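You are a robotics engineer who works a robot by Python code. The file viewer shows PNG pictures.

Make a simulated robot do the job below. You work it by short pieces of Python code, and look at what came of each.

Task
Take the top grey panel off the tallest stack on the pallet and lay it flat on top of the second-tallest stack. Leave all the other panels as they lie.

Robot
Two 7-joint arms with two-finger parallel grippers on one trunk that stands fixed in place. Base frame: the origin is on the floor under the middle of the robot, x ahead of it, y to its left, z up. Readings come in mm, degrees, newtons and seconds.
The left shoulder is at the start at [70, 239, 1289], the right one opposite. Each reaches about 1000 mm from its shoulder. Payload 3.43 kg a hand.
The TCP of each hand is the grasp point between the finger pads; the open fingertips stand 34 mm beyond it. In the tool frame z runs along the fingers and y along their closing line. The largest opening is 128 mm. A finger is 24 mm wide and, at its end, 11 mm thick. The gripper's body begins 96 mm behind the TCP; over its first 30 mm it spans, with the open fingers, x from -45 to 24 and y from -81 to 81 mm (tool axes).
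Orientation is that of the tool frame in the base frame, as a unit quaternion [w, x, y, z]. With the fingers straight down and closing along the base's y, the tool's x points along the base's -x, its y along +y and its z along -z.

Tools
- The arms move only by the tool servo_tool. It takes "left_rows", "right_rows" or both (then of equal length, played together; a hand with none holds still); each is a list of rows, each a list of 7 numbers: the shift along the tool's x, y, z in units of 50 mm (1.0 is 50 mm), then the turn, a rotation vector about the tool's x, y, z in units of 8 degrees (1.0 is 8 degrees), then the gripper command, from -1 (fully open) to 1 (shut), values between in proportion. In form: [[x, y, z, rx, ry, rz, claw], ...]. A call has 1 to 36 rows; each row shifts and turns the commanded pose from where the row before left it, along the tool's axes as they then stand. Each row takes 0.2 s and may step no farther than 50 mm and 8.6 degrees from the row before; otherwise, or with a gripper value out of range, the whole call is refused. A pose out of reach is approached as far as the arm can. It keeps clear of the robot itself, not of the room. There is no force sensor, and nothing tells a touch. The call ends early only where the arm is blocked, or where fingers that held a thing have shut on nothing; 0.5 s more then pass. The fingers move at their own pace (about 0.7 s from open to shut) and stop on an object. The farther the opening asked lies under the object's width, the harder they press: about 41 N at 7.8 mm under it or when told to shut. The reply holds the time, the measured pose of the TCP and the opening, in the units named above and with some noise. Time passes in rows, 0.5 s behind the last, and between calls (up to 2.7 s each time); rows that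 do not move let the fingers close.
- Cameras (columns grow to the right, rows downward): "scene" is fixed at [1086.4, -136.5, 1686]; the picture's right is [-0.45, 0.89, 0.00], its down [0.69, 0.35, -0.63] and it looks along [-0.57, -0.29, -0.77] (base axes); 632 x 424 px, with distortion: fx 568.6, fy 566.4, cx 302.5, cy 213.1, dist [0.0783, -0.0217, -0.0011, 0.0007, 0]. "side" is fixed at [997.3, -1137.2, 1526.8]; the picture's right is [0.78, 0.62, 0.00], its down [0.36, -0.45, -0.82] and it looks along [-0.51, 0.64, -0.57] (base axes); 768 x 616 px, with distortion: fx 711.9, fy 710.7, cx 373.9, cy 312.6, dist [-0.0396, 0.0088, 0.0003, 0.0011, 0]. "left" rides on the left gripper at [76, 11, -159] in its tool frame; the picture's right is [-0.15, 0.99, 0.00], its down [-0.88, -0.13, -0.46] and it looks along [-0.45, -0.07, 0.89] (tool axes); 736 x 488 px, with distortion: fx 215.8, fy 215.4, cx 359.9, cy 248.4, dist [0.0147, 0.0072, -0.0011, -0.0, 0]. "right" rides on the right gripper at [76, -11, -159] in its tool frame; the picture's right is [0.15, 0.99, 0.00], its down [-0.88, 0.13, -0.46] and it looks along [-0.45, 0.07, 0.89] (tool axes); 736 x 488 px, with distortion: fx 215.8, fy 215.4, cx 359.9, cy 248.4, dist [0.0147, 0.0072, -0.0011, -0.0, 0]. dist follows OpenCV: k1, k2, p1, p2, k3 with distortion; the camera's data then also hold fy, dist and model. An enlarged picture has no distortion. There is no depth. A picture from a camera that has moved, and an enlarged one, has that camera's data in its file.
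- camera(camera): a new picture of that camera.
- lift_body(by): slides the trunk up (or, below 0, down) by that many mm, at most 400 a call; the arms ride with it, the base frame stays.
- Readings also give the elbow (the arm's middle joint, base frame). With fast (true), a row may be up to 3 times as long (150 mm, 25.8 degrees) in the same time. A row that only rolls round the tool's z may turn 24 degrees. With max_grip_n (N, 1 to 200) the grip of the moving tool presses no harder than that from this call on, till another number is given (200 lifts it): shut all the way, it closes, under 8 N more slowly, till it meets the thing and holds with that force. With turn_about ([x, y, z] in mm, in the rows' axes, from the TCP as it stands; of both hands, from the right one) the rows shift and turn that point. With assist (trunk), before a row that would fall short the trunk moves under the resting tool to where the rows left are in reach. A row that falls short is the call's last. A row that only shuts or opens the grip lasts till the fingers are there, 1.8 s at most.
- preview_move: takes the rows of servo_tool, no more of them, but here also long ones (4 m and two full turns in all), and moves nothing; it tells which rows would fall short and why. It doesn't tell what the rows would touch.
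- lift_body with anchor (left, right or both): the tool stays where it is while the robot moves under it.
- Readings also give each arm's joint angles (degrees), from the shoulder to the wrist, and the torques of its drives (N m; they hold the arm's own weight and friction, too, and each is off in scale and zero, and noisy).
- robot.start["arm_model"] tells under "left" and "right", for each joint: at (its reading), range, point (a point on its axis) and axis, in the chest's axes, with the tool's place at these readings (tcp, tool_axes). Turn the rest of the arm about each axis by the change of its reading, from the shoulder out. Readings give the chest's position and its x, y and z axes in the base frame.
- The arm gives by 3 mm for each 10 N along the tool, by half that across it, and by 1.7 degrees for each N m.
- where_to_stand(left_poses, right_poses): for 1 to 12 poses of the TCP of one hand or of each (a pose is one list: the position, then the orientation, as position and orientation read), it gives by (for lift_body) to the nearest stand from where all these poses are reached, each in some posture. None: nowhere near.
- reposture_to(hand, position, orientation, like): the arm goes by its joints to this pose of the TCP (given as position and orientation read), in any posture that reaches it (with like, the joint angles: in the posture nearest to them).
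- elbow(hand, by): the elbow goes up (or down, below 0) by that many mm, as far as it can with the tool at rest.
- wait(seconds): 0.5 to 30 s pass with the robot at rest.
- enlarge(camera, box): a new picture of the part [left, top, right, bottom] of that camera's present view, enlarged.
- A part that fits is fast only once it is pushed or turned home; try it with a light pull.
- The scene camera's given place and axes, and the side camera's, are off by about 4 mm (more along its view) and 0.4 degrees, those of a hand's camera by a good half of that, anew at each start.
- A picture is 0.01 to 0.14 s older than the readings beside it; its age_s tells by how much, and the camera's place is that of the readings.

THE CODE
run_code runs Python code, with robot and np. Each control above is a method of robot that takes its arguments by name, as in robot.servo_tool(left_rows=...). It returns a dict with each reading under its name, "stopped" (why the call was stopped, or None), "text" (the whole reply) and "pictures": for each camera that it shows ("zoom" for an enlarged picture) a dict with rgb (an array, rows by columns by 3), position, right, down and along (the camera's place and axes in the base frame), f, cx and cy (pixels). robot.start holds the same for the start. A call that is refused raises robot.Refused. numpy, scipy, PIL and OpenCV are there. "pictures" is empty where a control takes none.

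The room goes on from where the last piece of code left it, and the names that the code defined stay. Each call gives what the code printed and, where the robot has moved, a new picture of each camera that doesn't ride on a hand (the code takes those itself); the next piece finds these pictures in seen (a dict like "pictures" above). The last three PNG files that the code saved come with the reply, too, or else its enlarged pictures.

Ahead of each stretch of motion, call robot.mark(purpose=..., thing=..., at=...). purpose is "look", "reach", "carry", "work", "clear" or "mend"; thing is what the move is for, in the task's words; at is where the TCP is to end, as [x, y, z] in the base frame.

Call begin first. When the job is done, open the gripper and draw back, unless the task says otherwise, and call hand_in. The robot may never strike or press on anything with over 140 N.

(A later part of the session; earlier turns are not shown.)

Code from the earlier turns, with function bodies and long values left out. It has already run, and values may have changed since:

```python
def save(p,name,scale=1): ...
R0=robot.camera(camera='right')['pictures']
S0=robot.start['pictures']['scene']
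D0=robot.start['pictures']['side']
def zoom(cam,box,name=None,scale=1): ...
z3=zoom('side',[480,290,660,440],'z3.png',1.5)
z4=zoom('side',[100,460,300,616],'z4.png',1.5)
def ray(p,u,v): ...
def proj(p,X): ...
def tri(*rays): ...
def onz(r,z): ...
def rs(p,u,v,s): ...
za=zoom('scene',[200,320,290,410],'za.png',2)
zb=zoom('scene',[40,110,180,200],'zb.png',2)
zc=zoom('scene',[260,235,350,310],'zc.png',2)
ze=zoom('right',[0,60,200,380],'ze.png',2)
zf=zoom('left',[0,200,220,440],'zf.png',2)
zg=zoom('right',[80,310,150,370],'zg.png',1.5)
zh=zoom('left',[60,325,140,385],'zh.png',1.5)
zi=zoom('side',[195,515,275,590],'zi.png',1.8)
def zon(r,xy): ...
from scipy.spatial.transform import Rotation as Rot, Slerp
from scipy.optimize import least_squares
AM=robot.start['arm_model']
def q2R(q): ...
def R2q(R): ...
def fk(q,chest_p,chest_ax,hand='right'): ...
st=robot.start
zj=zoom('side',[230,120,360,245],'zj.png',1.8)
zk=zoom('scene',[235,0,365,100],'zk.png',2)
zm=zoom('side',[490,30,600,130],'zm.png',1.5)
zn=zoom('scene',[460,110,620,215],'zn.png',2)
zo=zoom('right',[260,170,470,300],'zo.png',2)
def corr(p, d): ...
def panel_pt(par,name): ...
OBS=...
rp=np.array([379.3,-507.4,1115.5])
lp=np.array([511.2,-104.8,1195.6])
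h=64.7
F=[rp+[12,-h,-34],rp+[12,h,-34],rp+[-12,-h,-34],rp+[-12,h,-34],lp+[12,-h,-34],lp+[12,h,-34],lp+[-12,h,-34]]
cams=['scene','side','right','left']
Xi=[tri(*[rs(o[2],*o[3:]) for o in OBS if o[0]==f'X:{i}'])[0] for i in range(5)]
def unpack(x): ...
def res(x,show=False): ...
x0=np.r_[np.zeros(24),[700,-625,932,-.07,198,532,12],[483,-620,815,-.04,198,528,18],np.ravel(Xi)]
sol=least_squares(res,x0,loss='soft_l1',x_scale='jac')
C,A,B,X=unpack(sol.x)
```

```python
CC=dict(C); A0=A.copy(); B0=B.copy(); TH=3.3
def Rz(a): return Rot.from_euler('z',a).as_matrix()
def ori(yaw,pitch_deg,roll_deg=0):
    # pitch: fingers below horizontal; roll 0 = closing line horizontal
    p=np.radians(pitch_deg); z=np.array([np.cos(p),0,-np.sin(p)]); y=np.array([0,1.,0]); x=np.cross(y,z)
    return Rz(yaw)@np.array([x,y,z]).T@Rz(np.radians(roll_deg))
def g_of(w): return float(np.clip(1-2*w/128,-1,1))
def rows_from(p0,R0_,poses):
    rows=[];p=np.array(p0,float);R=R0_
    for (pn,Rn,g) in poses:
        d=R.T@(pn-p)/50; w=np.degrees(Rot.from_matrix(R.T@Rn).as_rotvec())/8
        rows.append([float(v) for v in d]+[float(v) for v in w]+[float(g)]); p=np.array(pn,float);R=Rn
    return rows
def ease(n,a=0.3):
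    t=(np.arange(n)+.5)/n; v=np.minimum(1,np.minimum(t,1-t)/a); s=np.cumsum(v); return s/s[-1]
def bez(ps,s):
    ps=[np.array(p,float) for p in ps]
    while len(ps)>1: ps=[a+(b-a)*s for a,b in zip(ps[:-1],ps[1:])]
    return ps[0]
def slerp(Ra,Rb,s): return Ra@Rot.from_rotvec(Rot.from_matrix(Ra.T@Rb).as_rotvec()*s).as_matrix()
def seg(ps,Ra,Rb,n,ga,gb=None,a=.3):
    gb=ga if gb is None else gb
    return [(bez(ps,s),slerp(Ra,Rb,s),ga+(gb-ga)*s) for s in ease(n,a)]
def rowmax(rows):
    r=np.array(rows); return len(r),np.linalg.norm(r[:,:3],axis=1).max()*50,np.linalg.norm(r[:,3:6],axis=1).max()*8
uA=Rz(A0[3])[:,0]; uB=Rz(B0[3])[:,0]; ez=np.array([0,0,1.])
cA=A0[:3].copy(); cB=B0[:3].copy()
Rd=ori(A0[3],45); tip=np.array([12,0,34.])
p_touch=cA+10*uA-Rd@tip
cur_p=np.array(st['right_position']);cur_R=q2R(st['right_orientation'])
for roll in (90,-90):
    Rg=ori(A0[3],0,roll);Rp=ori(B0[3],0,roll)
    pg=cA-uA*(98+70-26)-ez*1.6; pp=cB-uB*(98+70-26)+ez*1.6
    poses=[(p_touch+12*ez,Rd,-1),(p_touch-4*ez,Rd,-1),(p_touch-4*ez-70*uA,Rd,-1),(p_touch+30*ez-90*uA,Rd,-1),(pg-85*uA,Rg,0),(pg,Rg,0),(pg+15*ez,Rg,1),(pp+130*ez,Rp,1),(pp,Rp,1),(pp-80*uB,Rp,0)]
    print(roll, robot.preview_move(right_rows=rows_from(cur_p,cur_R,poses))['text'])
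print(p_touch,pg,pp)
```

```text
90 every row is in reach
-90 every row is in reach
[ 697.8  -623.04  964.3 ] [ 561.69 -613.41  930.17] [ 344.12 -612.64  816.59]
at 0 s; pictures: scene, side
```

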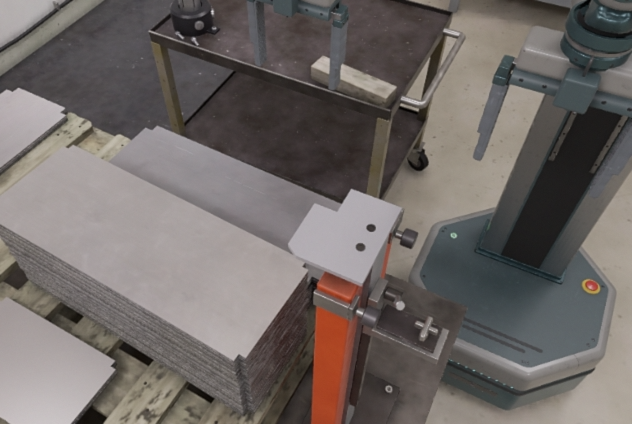

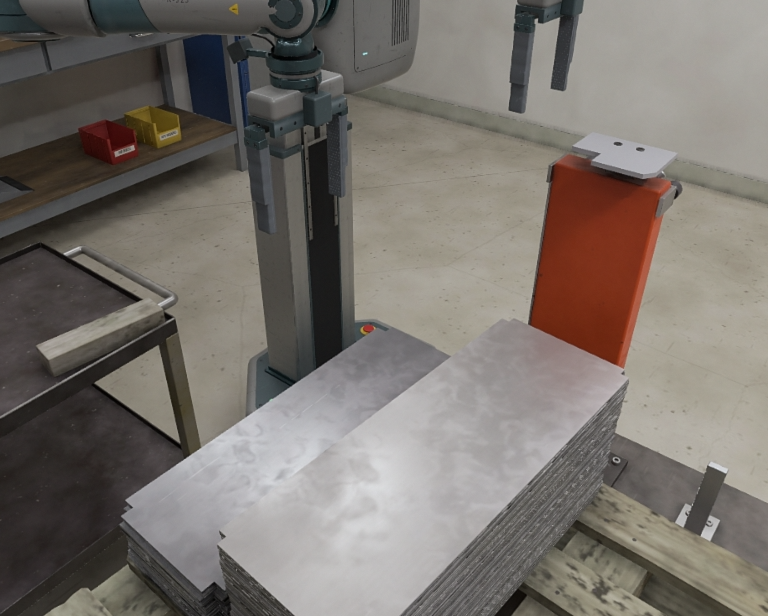

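```python
LOG=[]
def run(poses,**kw):
    global cur_p,cur_R,last
    rows=rows_from(cur_p,cur_R,poses); print('rows',rowmax(rows))
    r=robot.servo_tool(right_rows=rows,**kw); last=r; LOG.append(r)
    cur_p,cur_R=np.array(poses[-1][0]),poses[-1][1]
    Rm=q2R(r['right_orientation'])
    print('stopped',r['stopped'],'| cmd',cur_p,'meas',r['right_position'],'dp',np.array(r['right_position'])-cur_p,'drot',np.degrees(Rot.from_matrix(Rm@cur_R.T).as_rotvec()),'w',r['right_width'])
    print('q',r['right_joint angles'],'tau',r['right_joint torques'],'elbow',r['right_elbow'],'chest',r['chest position'],'t',r['clock'])
    return r
tgt=p_touch+6*ez
robot.mark(purpose='reach',thing='top grey panel of the tallest stack',at=[float(v) for v in p_touch])
r=run(seg([cur_p,tgt+np.array([-50,15,110.]),tgt],cur_R,Rd,14,-1))
print(r['text'])
y1=zoom('side',[330,380,520,530],'y1.png',1.5)
y2=zoom('scene',[90,170,230,280],'y2.png',2)
y3=robot.camera(camera='right')['pictures']['right'];save(y3,'y3.png',2)
```

```text
rows (14, np.float64(47.991353507151466), np.float64(4.616995486938833))
stopped None | cmd [ 697.8  -623.04  970.3 ] meas [695.1, -623.9, 973.8] dp [-2.7  -0.86  3.5 ] drot [ 0.06 -0.18 -0.02] w 128.1
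q [23.4, 58.4, -11.6, 86.8, 53.4, -56.9, 8.7] tau [14.7, 20.69, 9.0, 4.9, -0.12, 0.7, 0.13] elbow [190.1, -602.0, 1090.2] chest [6.3, -2.3, 1289.1] t 4.2
clock: 4.2
left_position: [511.4, -104.7, 1195.9]
left_orientation: [-0.001, 0.001, 1.0, 0.001]
left_width: 128.1
left_joint angles: [106.5, 3.7, -87.6, 94.0, -73.5, 92.2, -89.1]
left_joint torques: [35.27, 1.52, 8.83, -2.13, -0.18, -0.02, -0.01]
left_elbow: [483.2, 235.1, 1413.8]
right_position: [695.1, -623.9, 973.8]
right_orientation: [0.384, 0.033, 0.923, -0.013]
right_width: 128.1
right_joint angles: [23.4, 58.4, -11.6, 86.8, 53.4, -56.9, 8.7]
right_joint torques: [14.7, 20.69, 9.0, 4.9, -0.12, 0.7, 0.13]
right_elbow: [190.1, -602.0, 1090.2]
right joints allow a turn about the tool's z of: [300.0, -190.0]
trunk travel left (down, up): [-769.0, 171.0]
chest position: [6.3, -2.3, 1289.1]
chest axes: [[1.0, 0.0, -0.0038], [0.0, 1.0, 0.0024], [0.0038, -0.0024, 1.0]]
at 4 s; pictures: scene, side, y1.png, y2.png, y3.png
```

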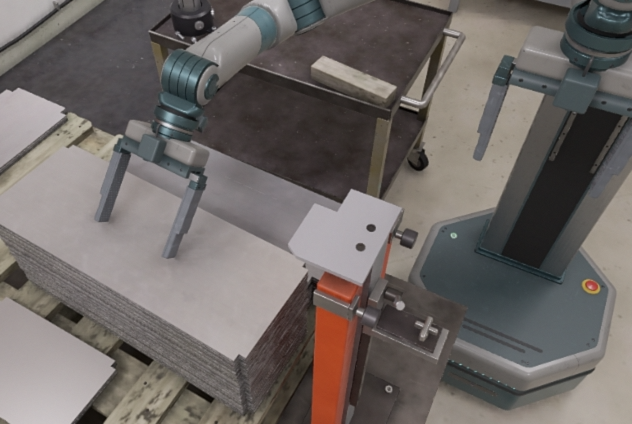

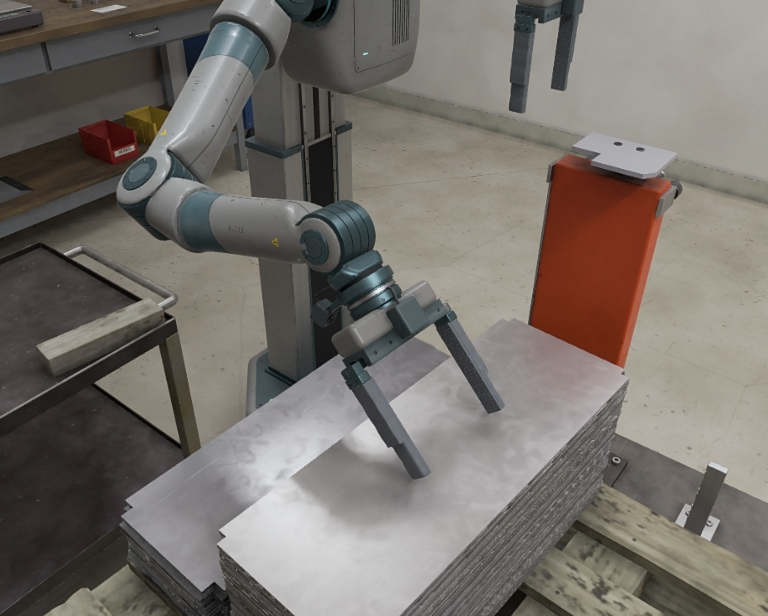

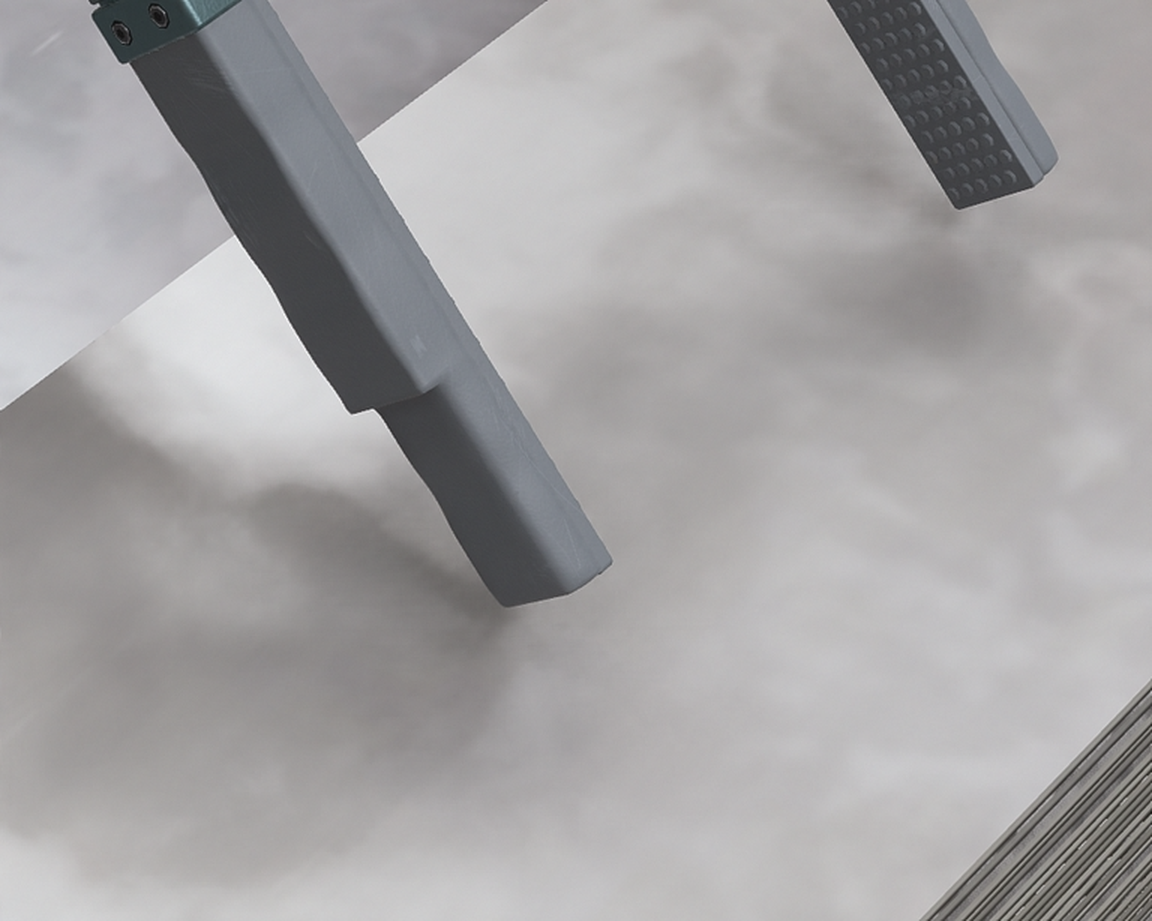

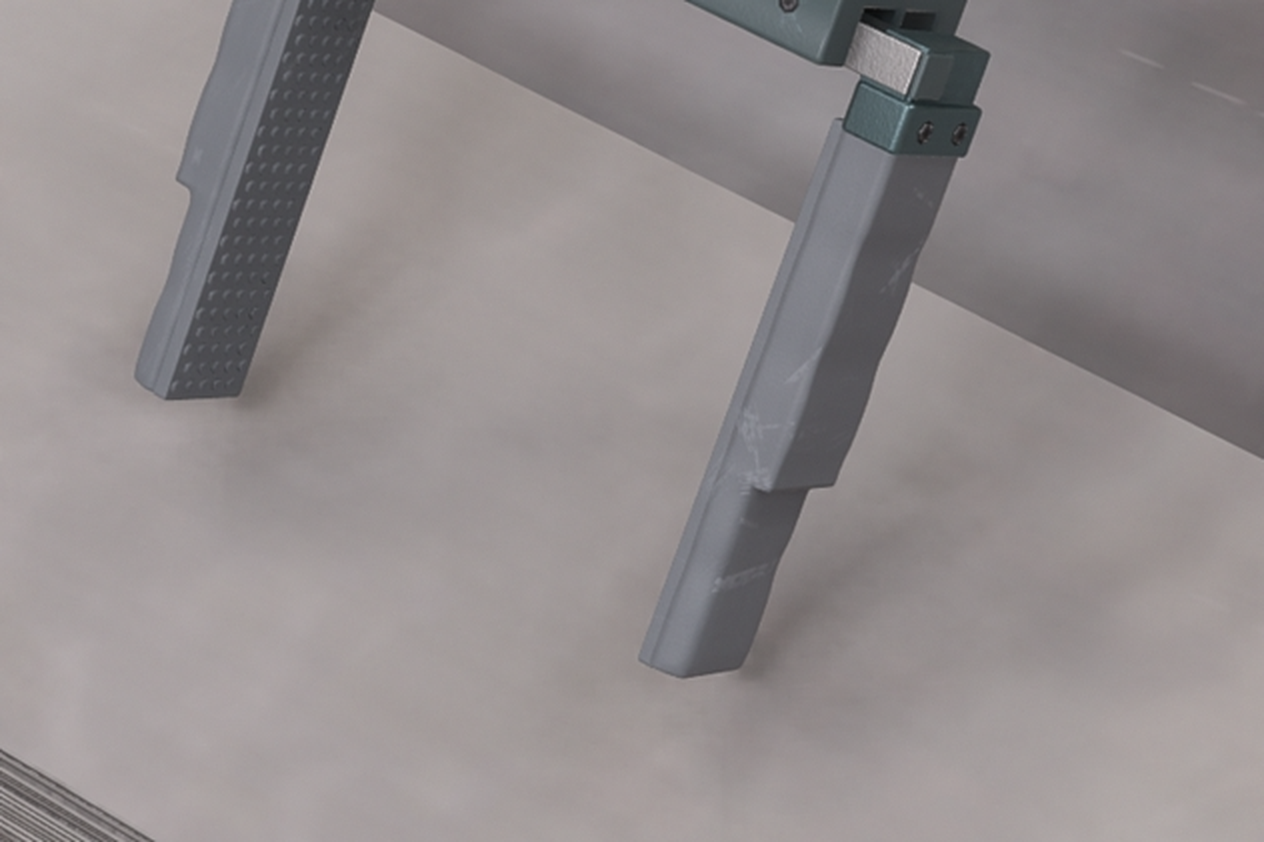

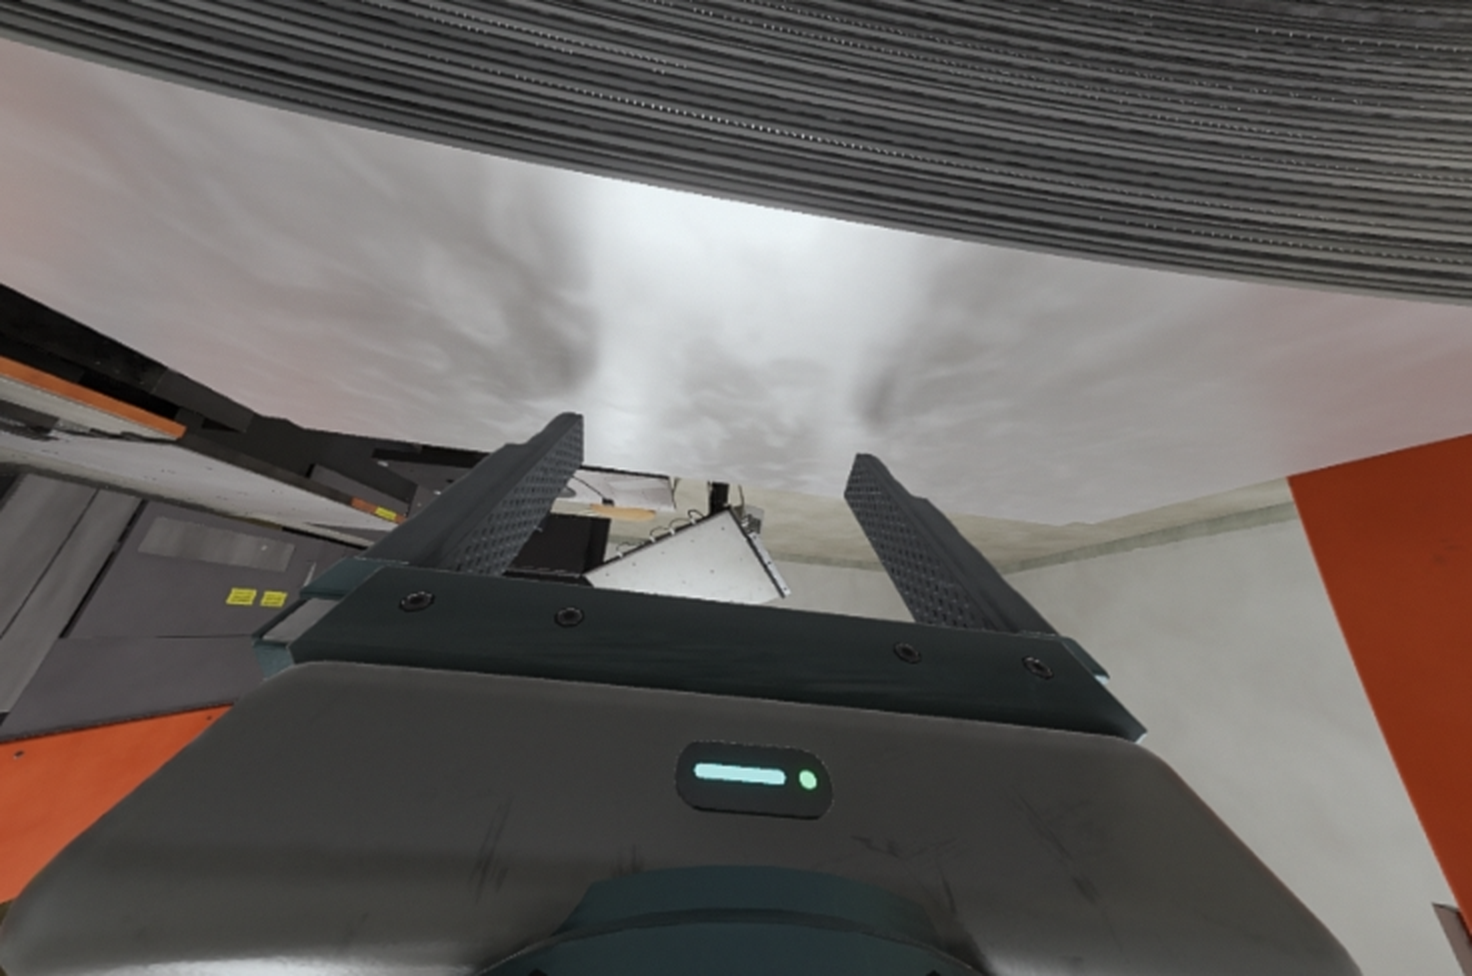

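```python
def RS(cam,p,u,v,s): return rs(corr(p,CC[cam]),u,v,s)
Rm=q2R(r['right_orientation']);pm=np.array(r['right_position'])
print(tri(RS('scene',y2,166,400,2),RS('side',y1,613,563,1.5)), pm+Rm@[-12,-h,34])
print(tri(RS('scene',y2,639,660,2),RS('side',y1,1035,186,1.5)), pm+Rm@[-12,h,34])
print(y3['position']-Rm@[76,-11,-159], R0['right']['position']-q2R(st['right_orientation'])@[76,-11,-159])
print(fk(r['right_joint angles'],r['chest position'],r['chest axes'])[0])
c=robot.camera(camera='right'); print(c['text']); print(c['pictures']['right']['position'],y3['position'])
```

```text
(array([ 723.11, -689.04,  956.33]), [0.06464736097071304, 0.0646473609707269]) [ 723.01 -690.72  958.26]
(array([ 732.12, -559.69,  956.91]), [0.006979710670699047, 0.006979710670602637]) [ 732.18 -561.65  958.43]
[ 695.12 -623.84  973.53] [ 378.48 -508.18 1116.97]
[ 694.03 -620.69  977.43]
taken
[ 528.4 -623.1 1031.7] [ 528.4 -623.1 1031.7]
at 4 s; pictures: none, as the robot has not moved
```

```python
def wrench(r,r0,pt=None):
    p,R,pts,axs=fk(r['right_joint angles'],r['chest position'],r['chest axes'])
    if pt is not None: p=p+R@pt
    J=np.array([np.cross(a,(p-q)/1000) for a,q in zip(axs,pts)])
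    dt=np.array(r['right_joint torques'])-np.array(r0['right_joint torques'])
    w=1/np.array([1.5,1.5,.7,.7,.2,.2,.5])
    return np.linalg.lstsq(J*w[:,None],dt*w,rcond=None)[0], dt
r_free=r
robot.mark(purpose='reach',thing='top grey panel of the tallest stack',at=[695,-624,963])
r=run(seg([cur_p,cur_p-11*ez],cur_R,Rd,4,-1)+[(cur_p-11*ez,Rd,-1)])
print(wrench(r,r_free,tip))
```

```text
rows (5, np.float64(3.8823529411764652), np.float64(7.710507696198693e-15))
stopped None | cmd [ 697.8  -623.04  959.3 ] meas [696.3, -623.0, 966.1] dp [-1.5   0.04  6.8 ] drot [-0.09 -0.32  0.04] w 128.1
q [22.9, 57.9, -11.7, 86.2, 53.0, -55.8, 8.3] tau [11.93, 18.84, 7.15, 3.08, -0.03, 0.23, 0.04] elbow [191.4, -596.9, 1086.4] chest [5.4, -2.1, 1288.1] t 5.2
(array([ 2.55, -0.45, -5.39]), array([-2.77, -1.85, -1.85, -1.82,  0.09, -0.47, -0.09]))
at 5 s; pictures: scene, side
```

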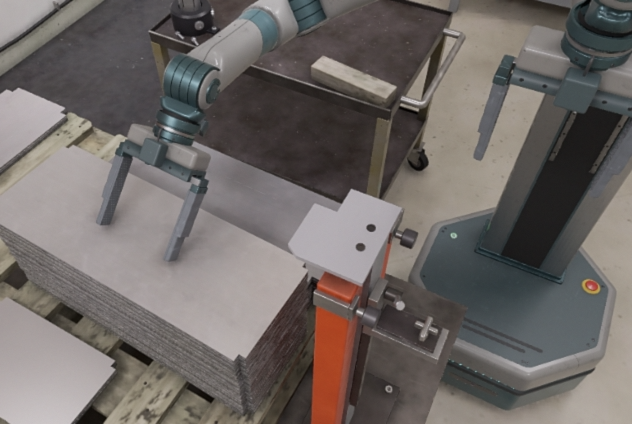

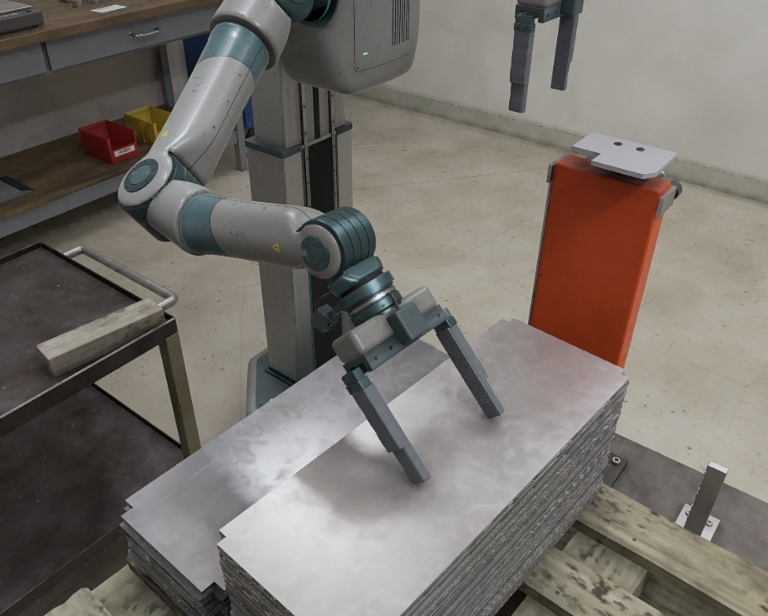

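```python
robot.mark(purpose='work',thing='top grey panel: slide it out over the edge of its stack',at=[626,-618,964])
a=cur_p-4.5*ez
r=run([(cur_p-2.5*ez,Rd,-1),(a,Rd,-1)]+seg([a,a-20*uA],Rd,Rd,5,-1))
print(wrench(r,r_free,tip))
y1=zoom('side',[195,515,275,590],'y1.png',1.5)
y2=zoom('scene',[200,320,290,410],'y2.png',2)
y3=robot.camera(camera='right')['pictures']['right'];save(y3,'y3.png',2)
```

```text
rows (7, np.float64(5.454545454545531), np.float64(0.0))
stopped None | cmd [ 677.85 -621.63  954.8 ] meas [676.4, -621.7, 965.3] dp [-1.45 -0.07 10.5 ] drot [-0.12 -1.05  0.05] w 128.1
q [18.0, 59.8, -9.3, 89.8, 53.1, -54.2, 10.5] tau [7.06, 17.75, 3.26, 1.6, 0.35, -1.29, 0.11] elbow [170.8, -607.0, 1090.7] chest [2.7, -2.2, 1289.7] t 7.1
(array([  0.58,   0.19, -11.82]), array([-7.64, -2.94, -5.74, -3.3 ,  0.47, -1.99, -0.02]))
at 7 s; pictures: scene, side, y1.png, y2.png, y3.png
```

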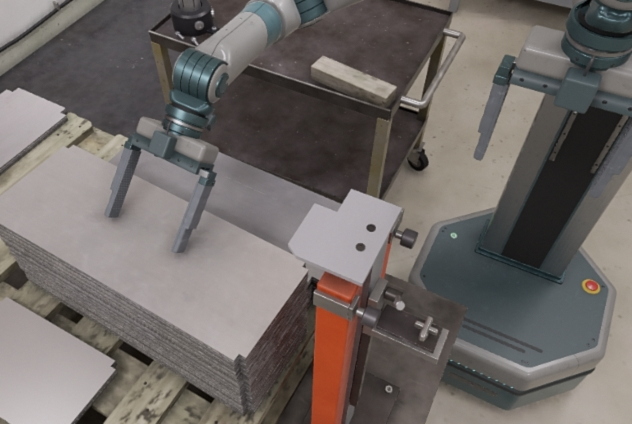

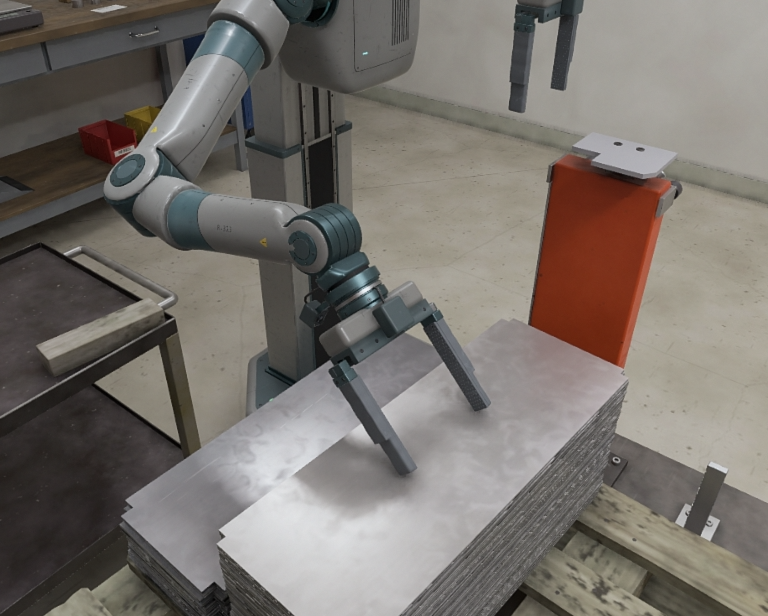

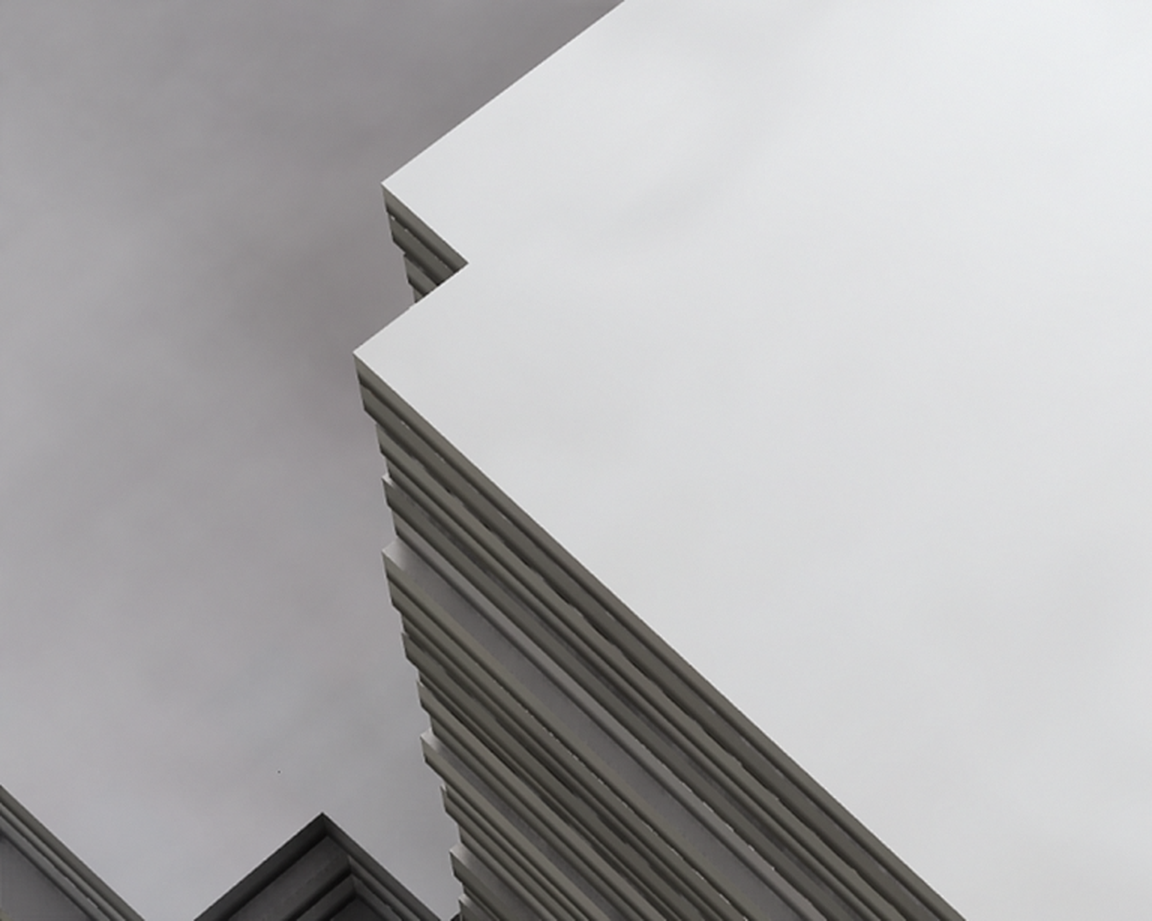

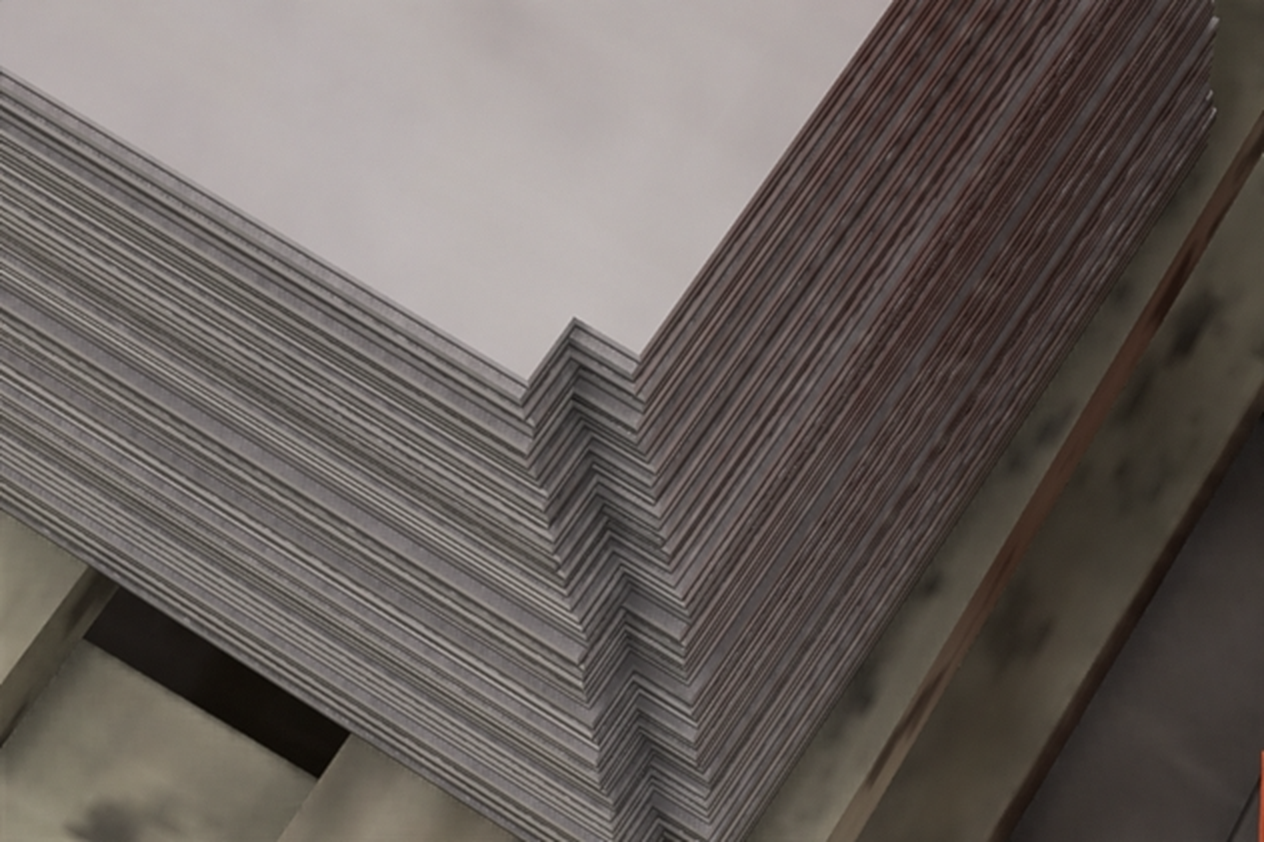

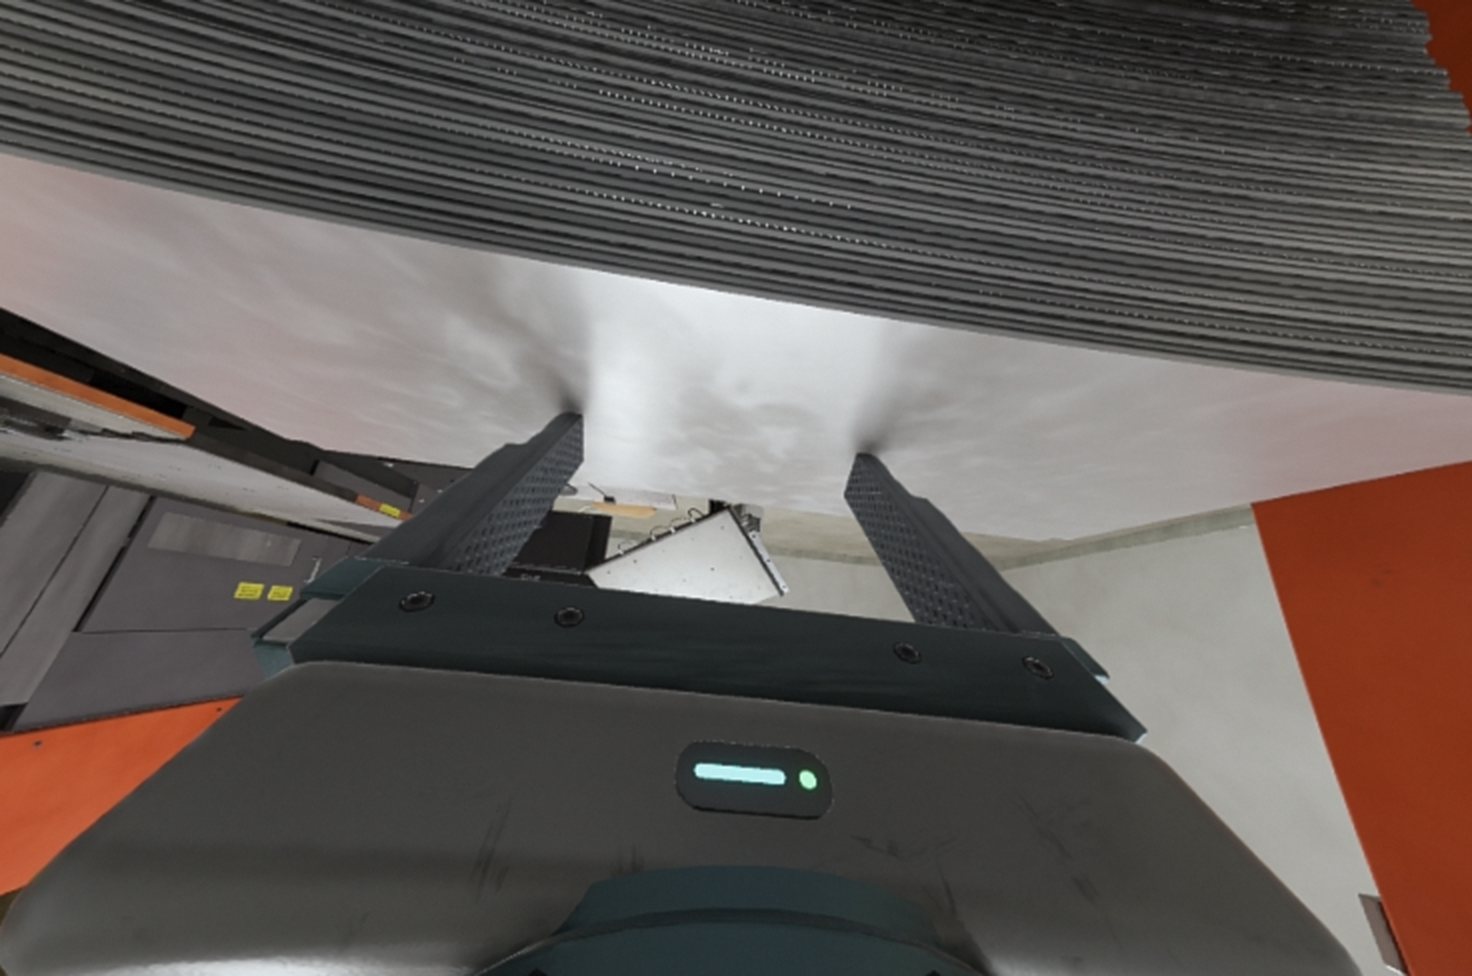

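```python
a=cur_p-9*ez
r=run([(cur_p-3*ez,Rd,-1),(cur_p-6.5*ez,Rd,-1),(a,Rd,-1)]+seg([a,a-10*uA],Rd,Rd,4,-1))
print(wrench(r,r_free,tip))
print(fk(r['right_joint angles'],r['chest position'],r['chest axes'])[0])
for q in LOG: 
    f=fk(q['right_joint angles'],q['chest position'],q['chest axes']); print(f[0]-np.array(q['right_position']), np.degrees(Rot.from_matrix(q2R(q['right_orientation'])@f[1].T).as_rotvec()))
y1=zoom('side',[195,515,275,590],'y1.png',1.5)
y2=zoom('scene',[200,320,290,410],'y2.png',2)
```

```text
rows (7, np.float64(3.5294117647059204), np.float64(0.0))
stopped None | cmd [ 667.87 -620.92  945.8 ] meas [667.6, -621.0, 964.1] dp [-0.27 -0.08 18.3 ] drot [-0.26 -2.07 -0.  ] w 128.1
q [15.1, 60.4, -7.9, 91.3, 52.9, -52.4, 11.4] tau [-2.9, 13.11, -3.18, -1.59, 0.68, -3.81, 0.06] elbow [159.0, -609.7, 1089.5] chest [2.3, 0.4, 1289.0] t 8.9
(array([  0.34,  -0.05, -25.12]), array([-17.6 ,  -7.58, -12.18,  -6.49,   0.8 ,  -4.51,  -0.07]))
[ 664.95 -618.08  968.04]
[-1.07  3.21  3.63] [0.12 0.1  0.01]
[-2.16  2.25  2.36] [0.11 0.19 0.01]
[-3.45  0.74  4.97] [0.17 0.19 0.1 ]
[-2.65  2.92  3.94] [ 0.06  0.14 -0.01]
at 9 s; pictures: scene, side, y1.png, y2.png
```

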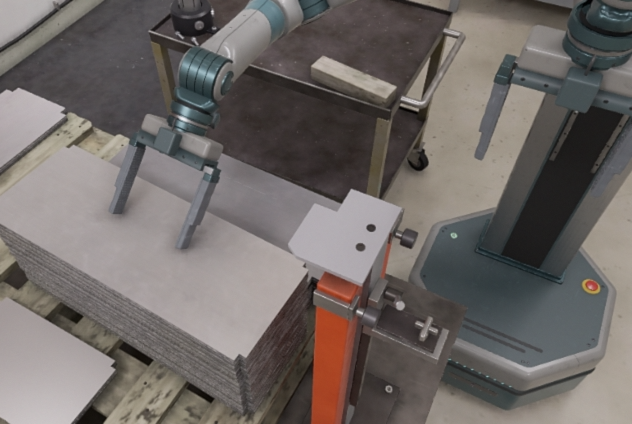

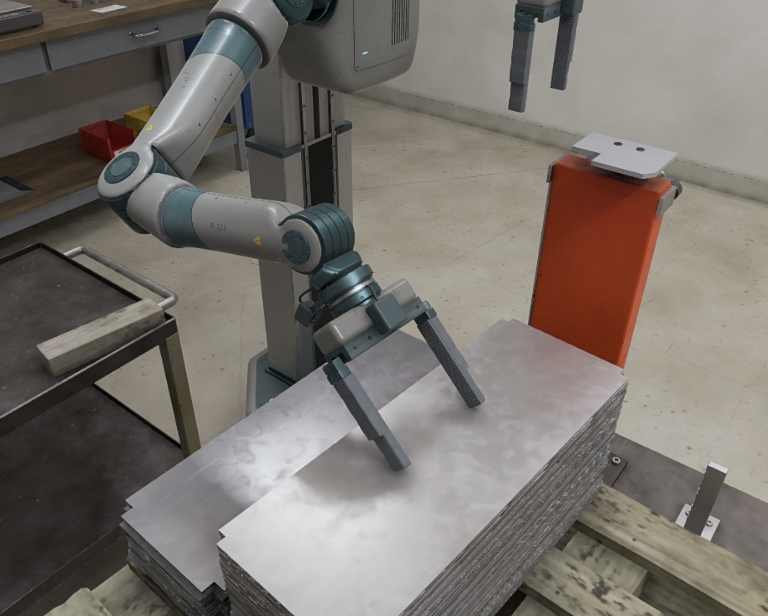

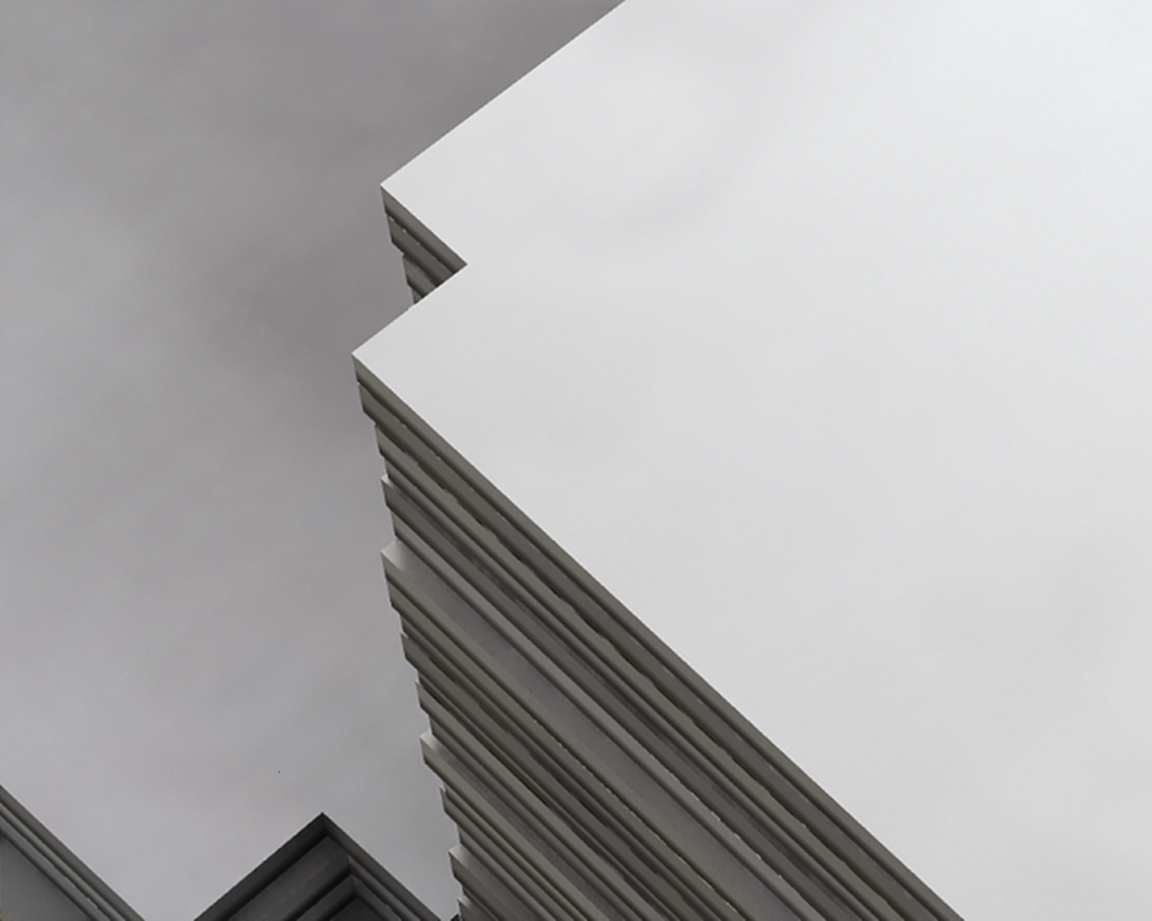

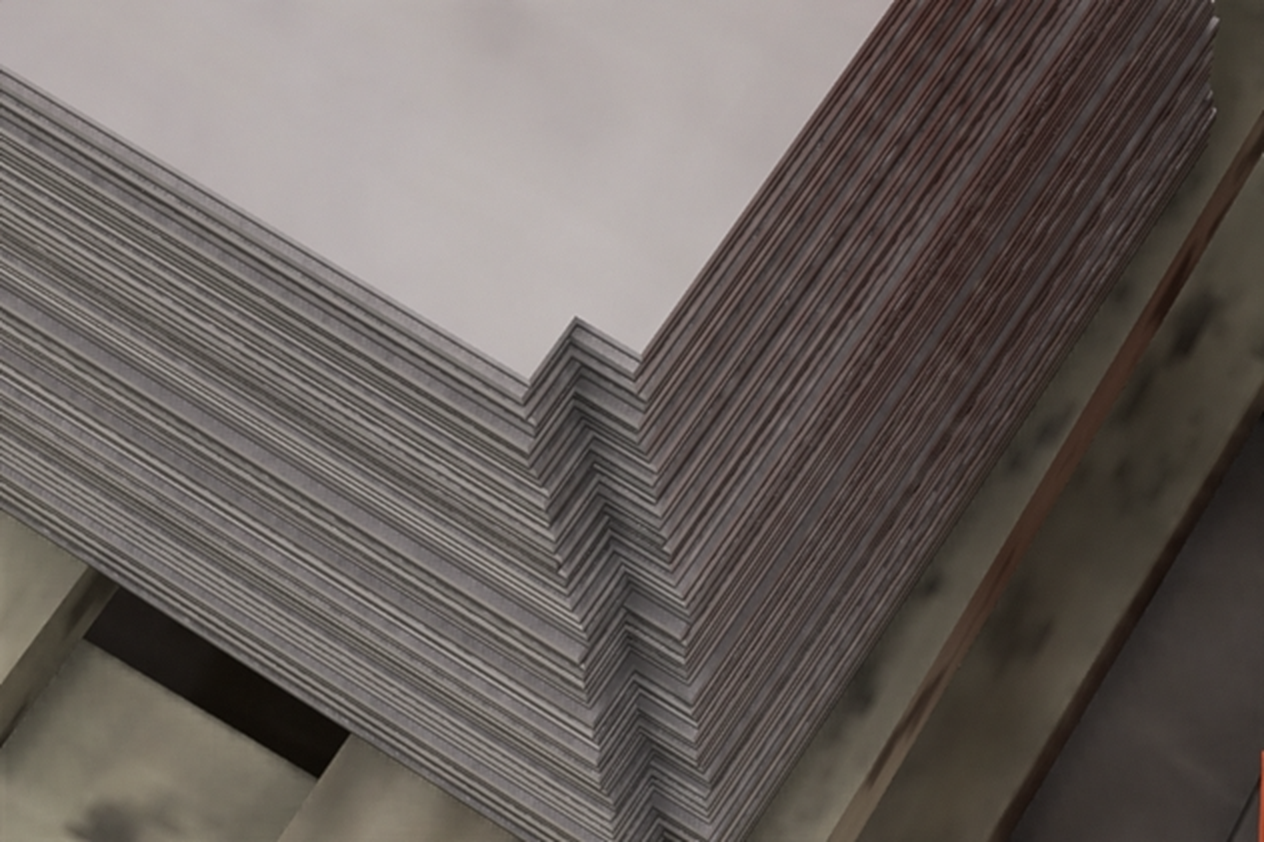

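```python
off=np.array([-2.7,-0.9,3.5])
Rh=ori(A0[3],60)
ztop_r=934.1  # panel top in the arm's own readings
tipT=cA+uA*(98+6); tipT[2]=ztop_r-1.5
ph=tipT-Rh@tip
robot.mark(purpose='mend',thing='top grey panel: hook its far edge, as the tips slid on its face',at=[float(v) for v in ph])
tg=ph-off
poses=seg([cur_p,cur_p+ez*55,tg+ez*40,tg],cur_R,Rh,12,-1)
for p,R,g in poses: print(p+off+R@tip)
print(robot.preview_move(right_rows=rows_from(cur_p,cur_R,poses))['text'])
r=run(poses+[poses[-1]]); r_free=r
def tips(r):
    Rm=q2R(r['right_orientation']);pm=np.array(r['right_position'])
    return [pm+Rm@[sx*12,sy*h,34] for sx in(1,-1) for sy in(-1,1)]
print(tips(r))
def zoom_at(cam,X,half,name,scale=1):
    base={'scene':S0,'side':D0}[cam]; H,W=base['rgb'].shape[:2]
    u,v=proj(corr(base,CC[cam]),X)[0]; hv=half*H/W
    u=np.clip(u,half,W-half);v=np.clip(v,hv,H-hv)
    return zoom(cam,[int(u-half),int(v-hv),int(u+half),int(v+hv)],name,scale)
y1=zoom_at('side',tipT+5*ez,70,'y1.png',1.8)
y2=zoom_at('scene',tipT+5*ez,55,'y2.png',2)
y3=zoom('right',[260,170,470,300],'y3.png',2)
```

```text
[ 680.66 -622.92  919.38]
[ 681.81 -622.99  926.7 ]
[ 687.44 -623.33  937.27]
[ 701.6  -624.21  948.69]
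[ 721.45 -625.45  956.37]
[ 743.98 -626.85  960.02]
[ 766.5  -628.26  959.7 ]
[ 786.32 -629.49  955.49]
[ 800.43 -630.37  947.75]
[ 806.01 -630.71  940.04]
[ 807.12 -630.78  934.57]
[ 807.08 -630.77  932.6 ]
every row is in reach
rows (13, np.float64(23.971053335125504), np.float64(1.776315789473683))
stopped None | cmd [ 803.19 -629.41  964.54] meas [803.0, -628.5, 968.1] dp [-0.19  0.91  3.56] drot [ 0.06 -0.05  0.27] w 128.1
q [57.5, 42.9, -26.0, 47.8, 50.1, -70.4, -9.6] tau [23.77, 10.11, 5.11, 5.62, 0.04, 0.52, 0.08] elbow [357.0, -522.8, 1141.0] chest [6.7, -1.9, 1287.4] t 11.6
[array([ 805.36, -693.46,  932.59]), array([ 813.89, -564.34,  932.73]), array([ 826.09, -694.84,  944.6 ]), array([ 834.62, -565.72,  944.75])]
at 12 s; pictures: scene, side, y1.png, y2.png, y3.png
```

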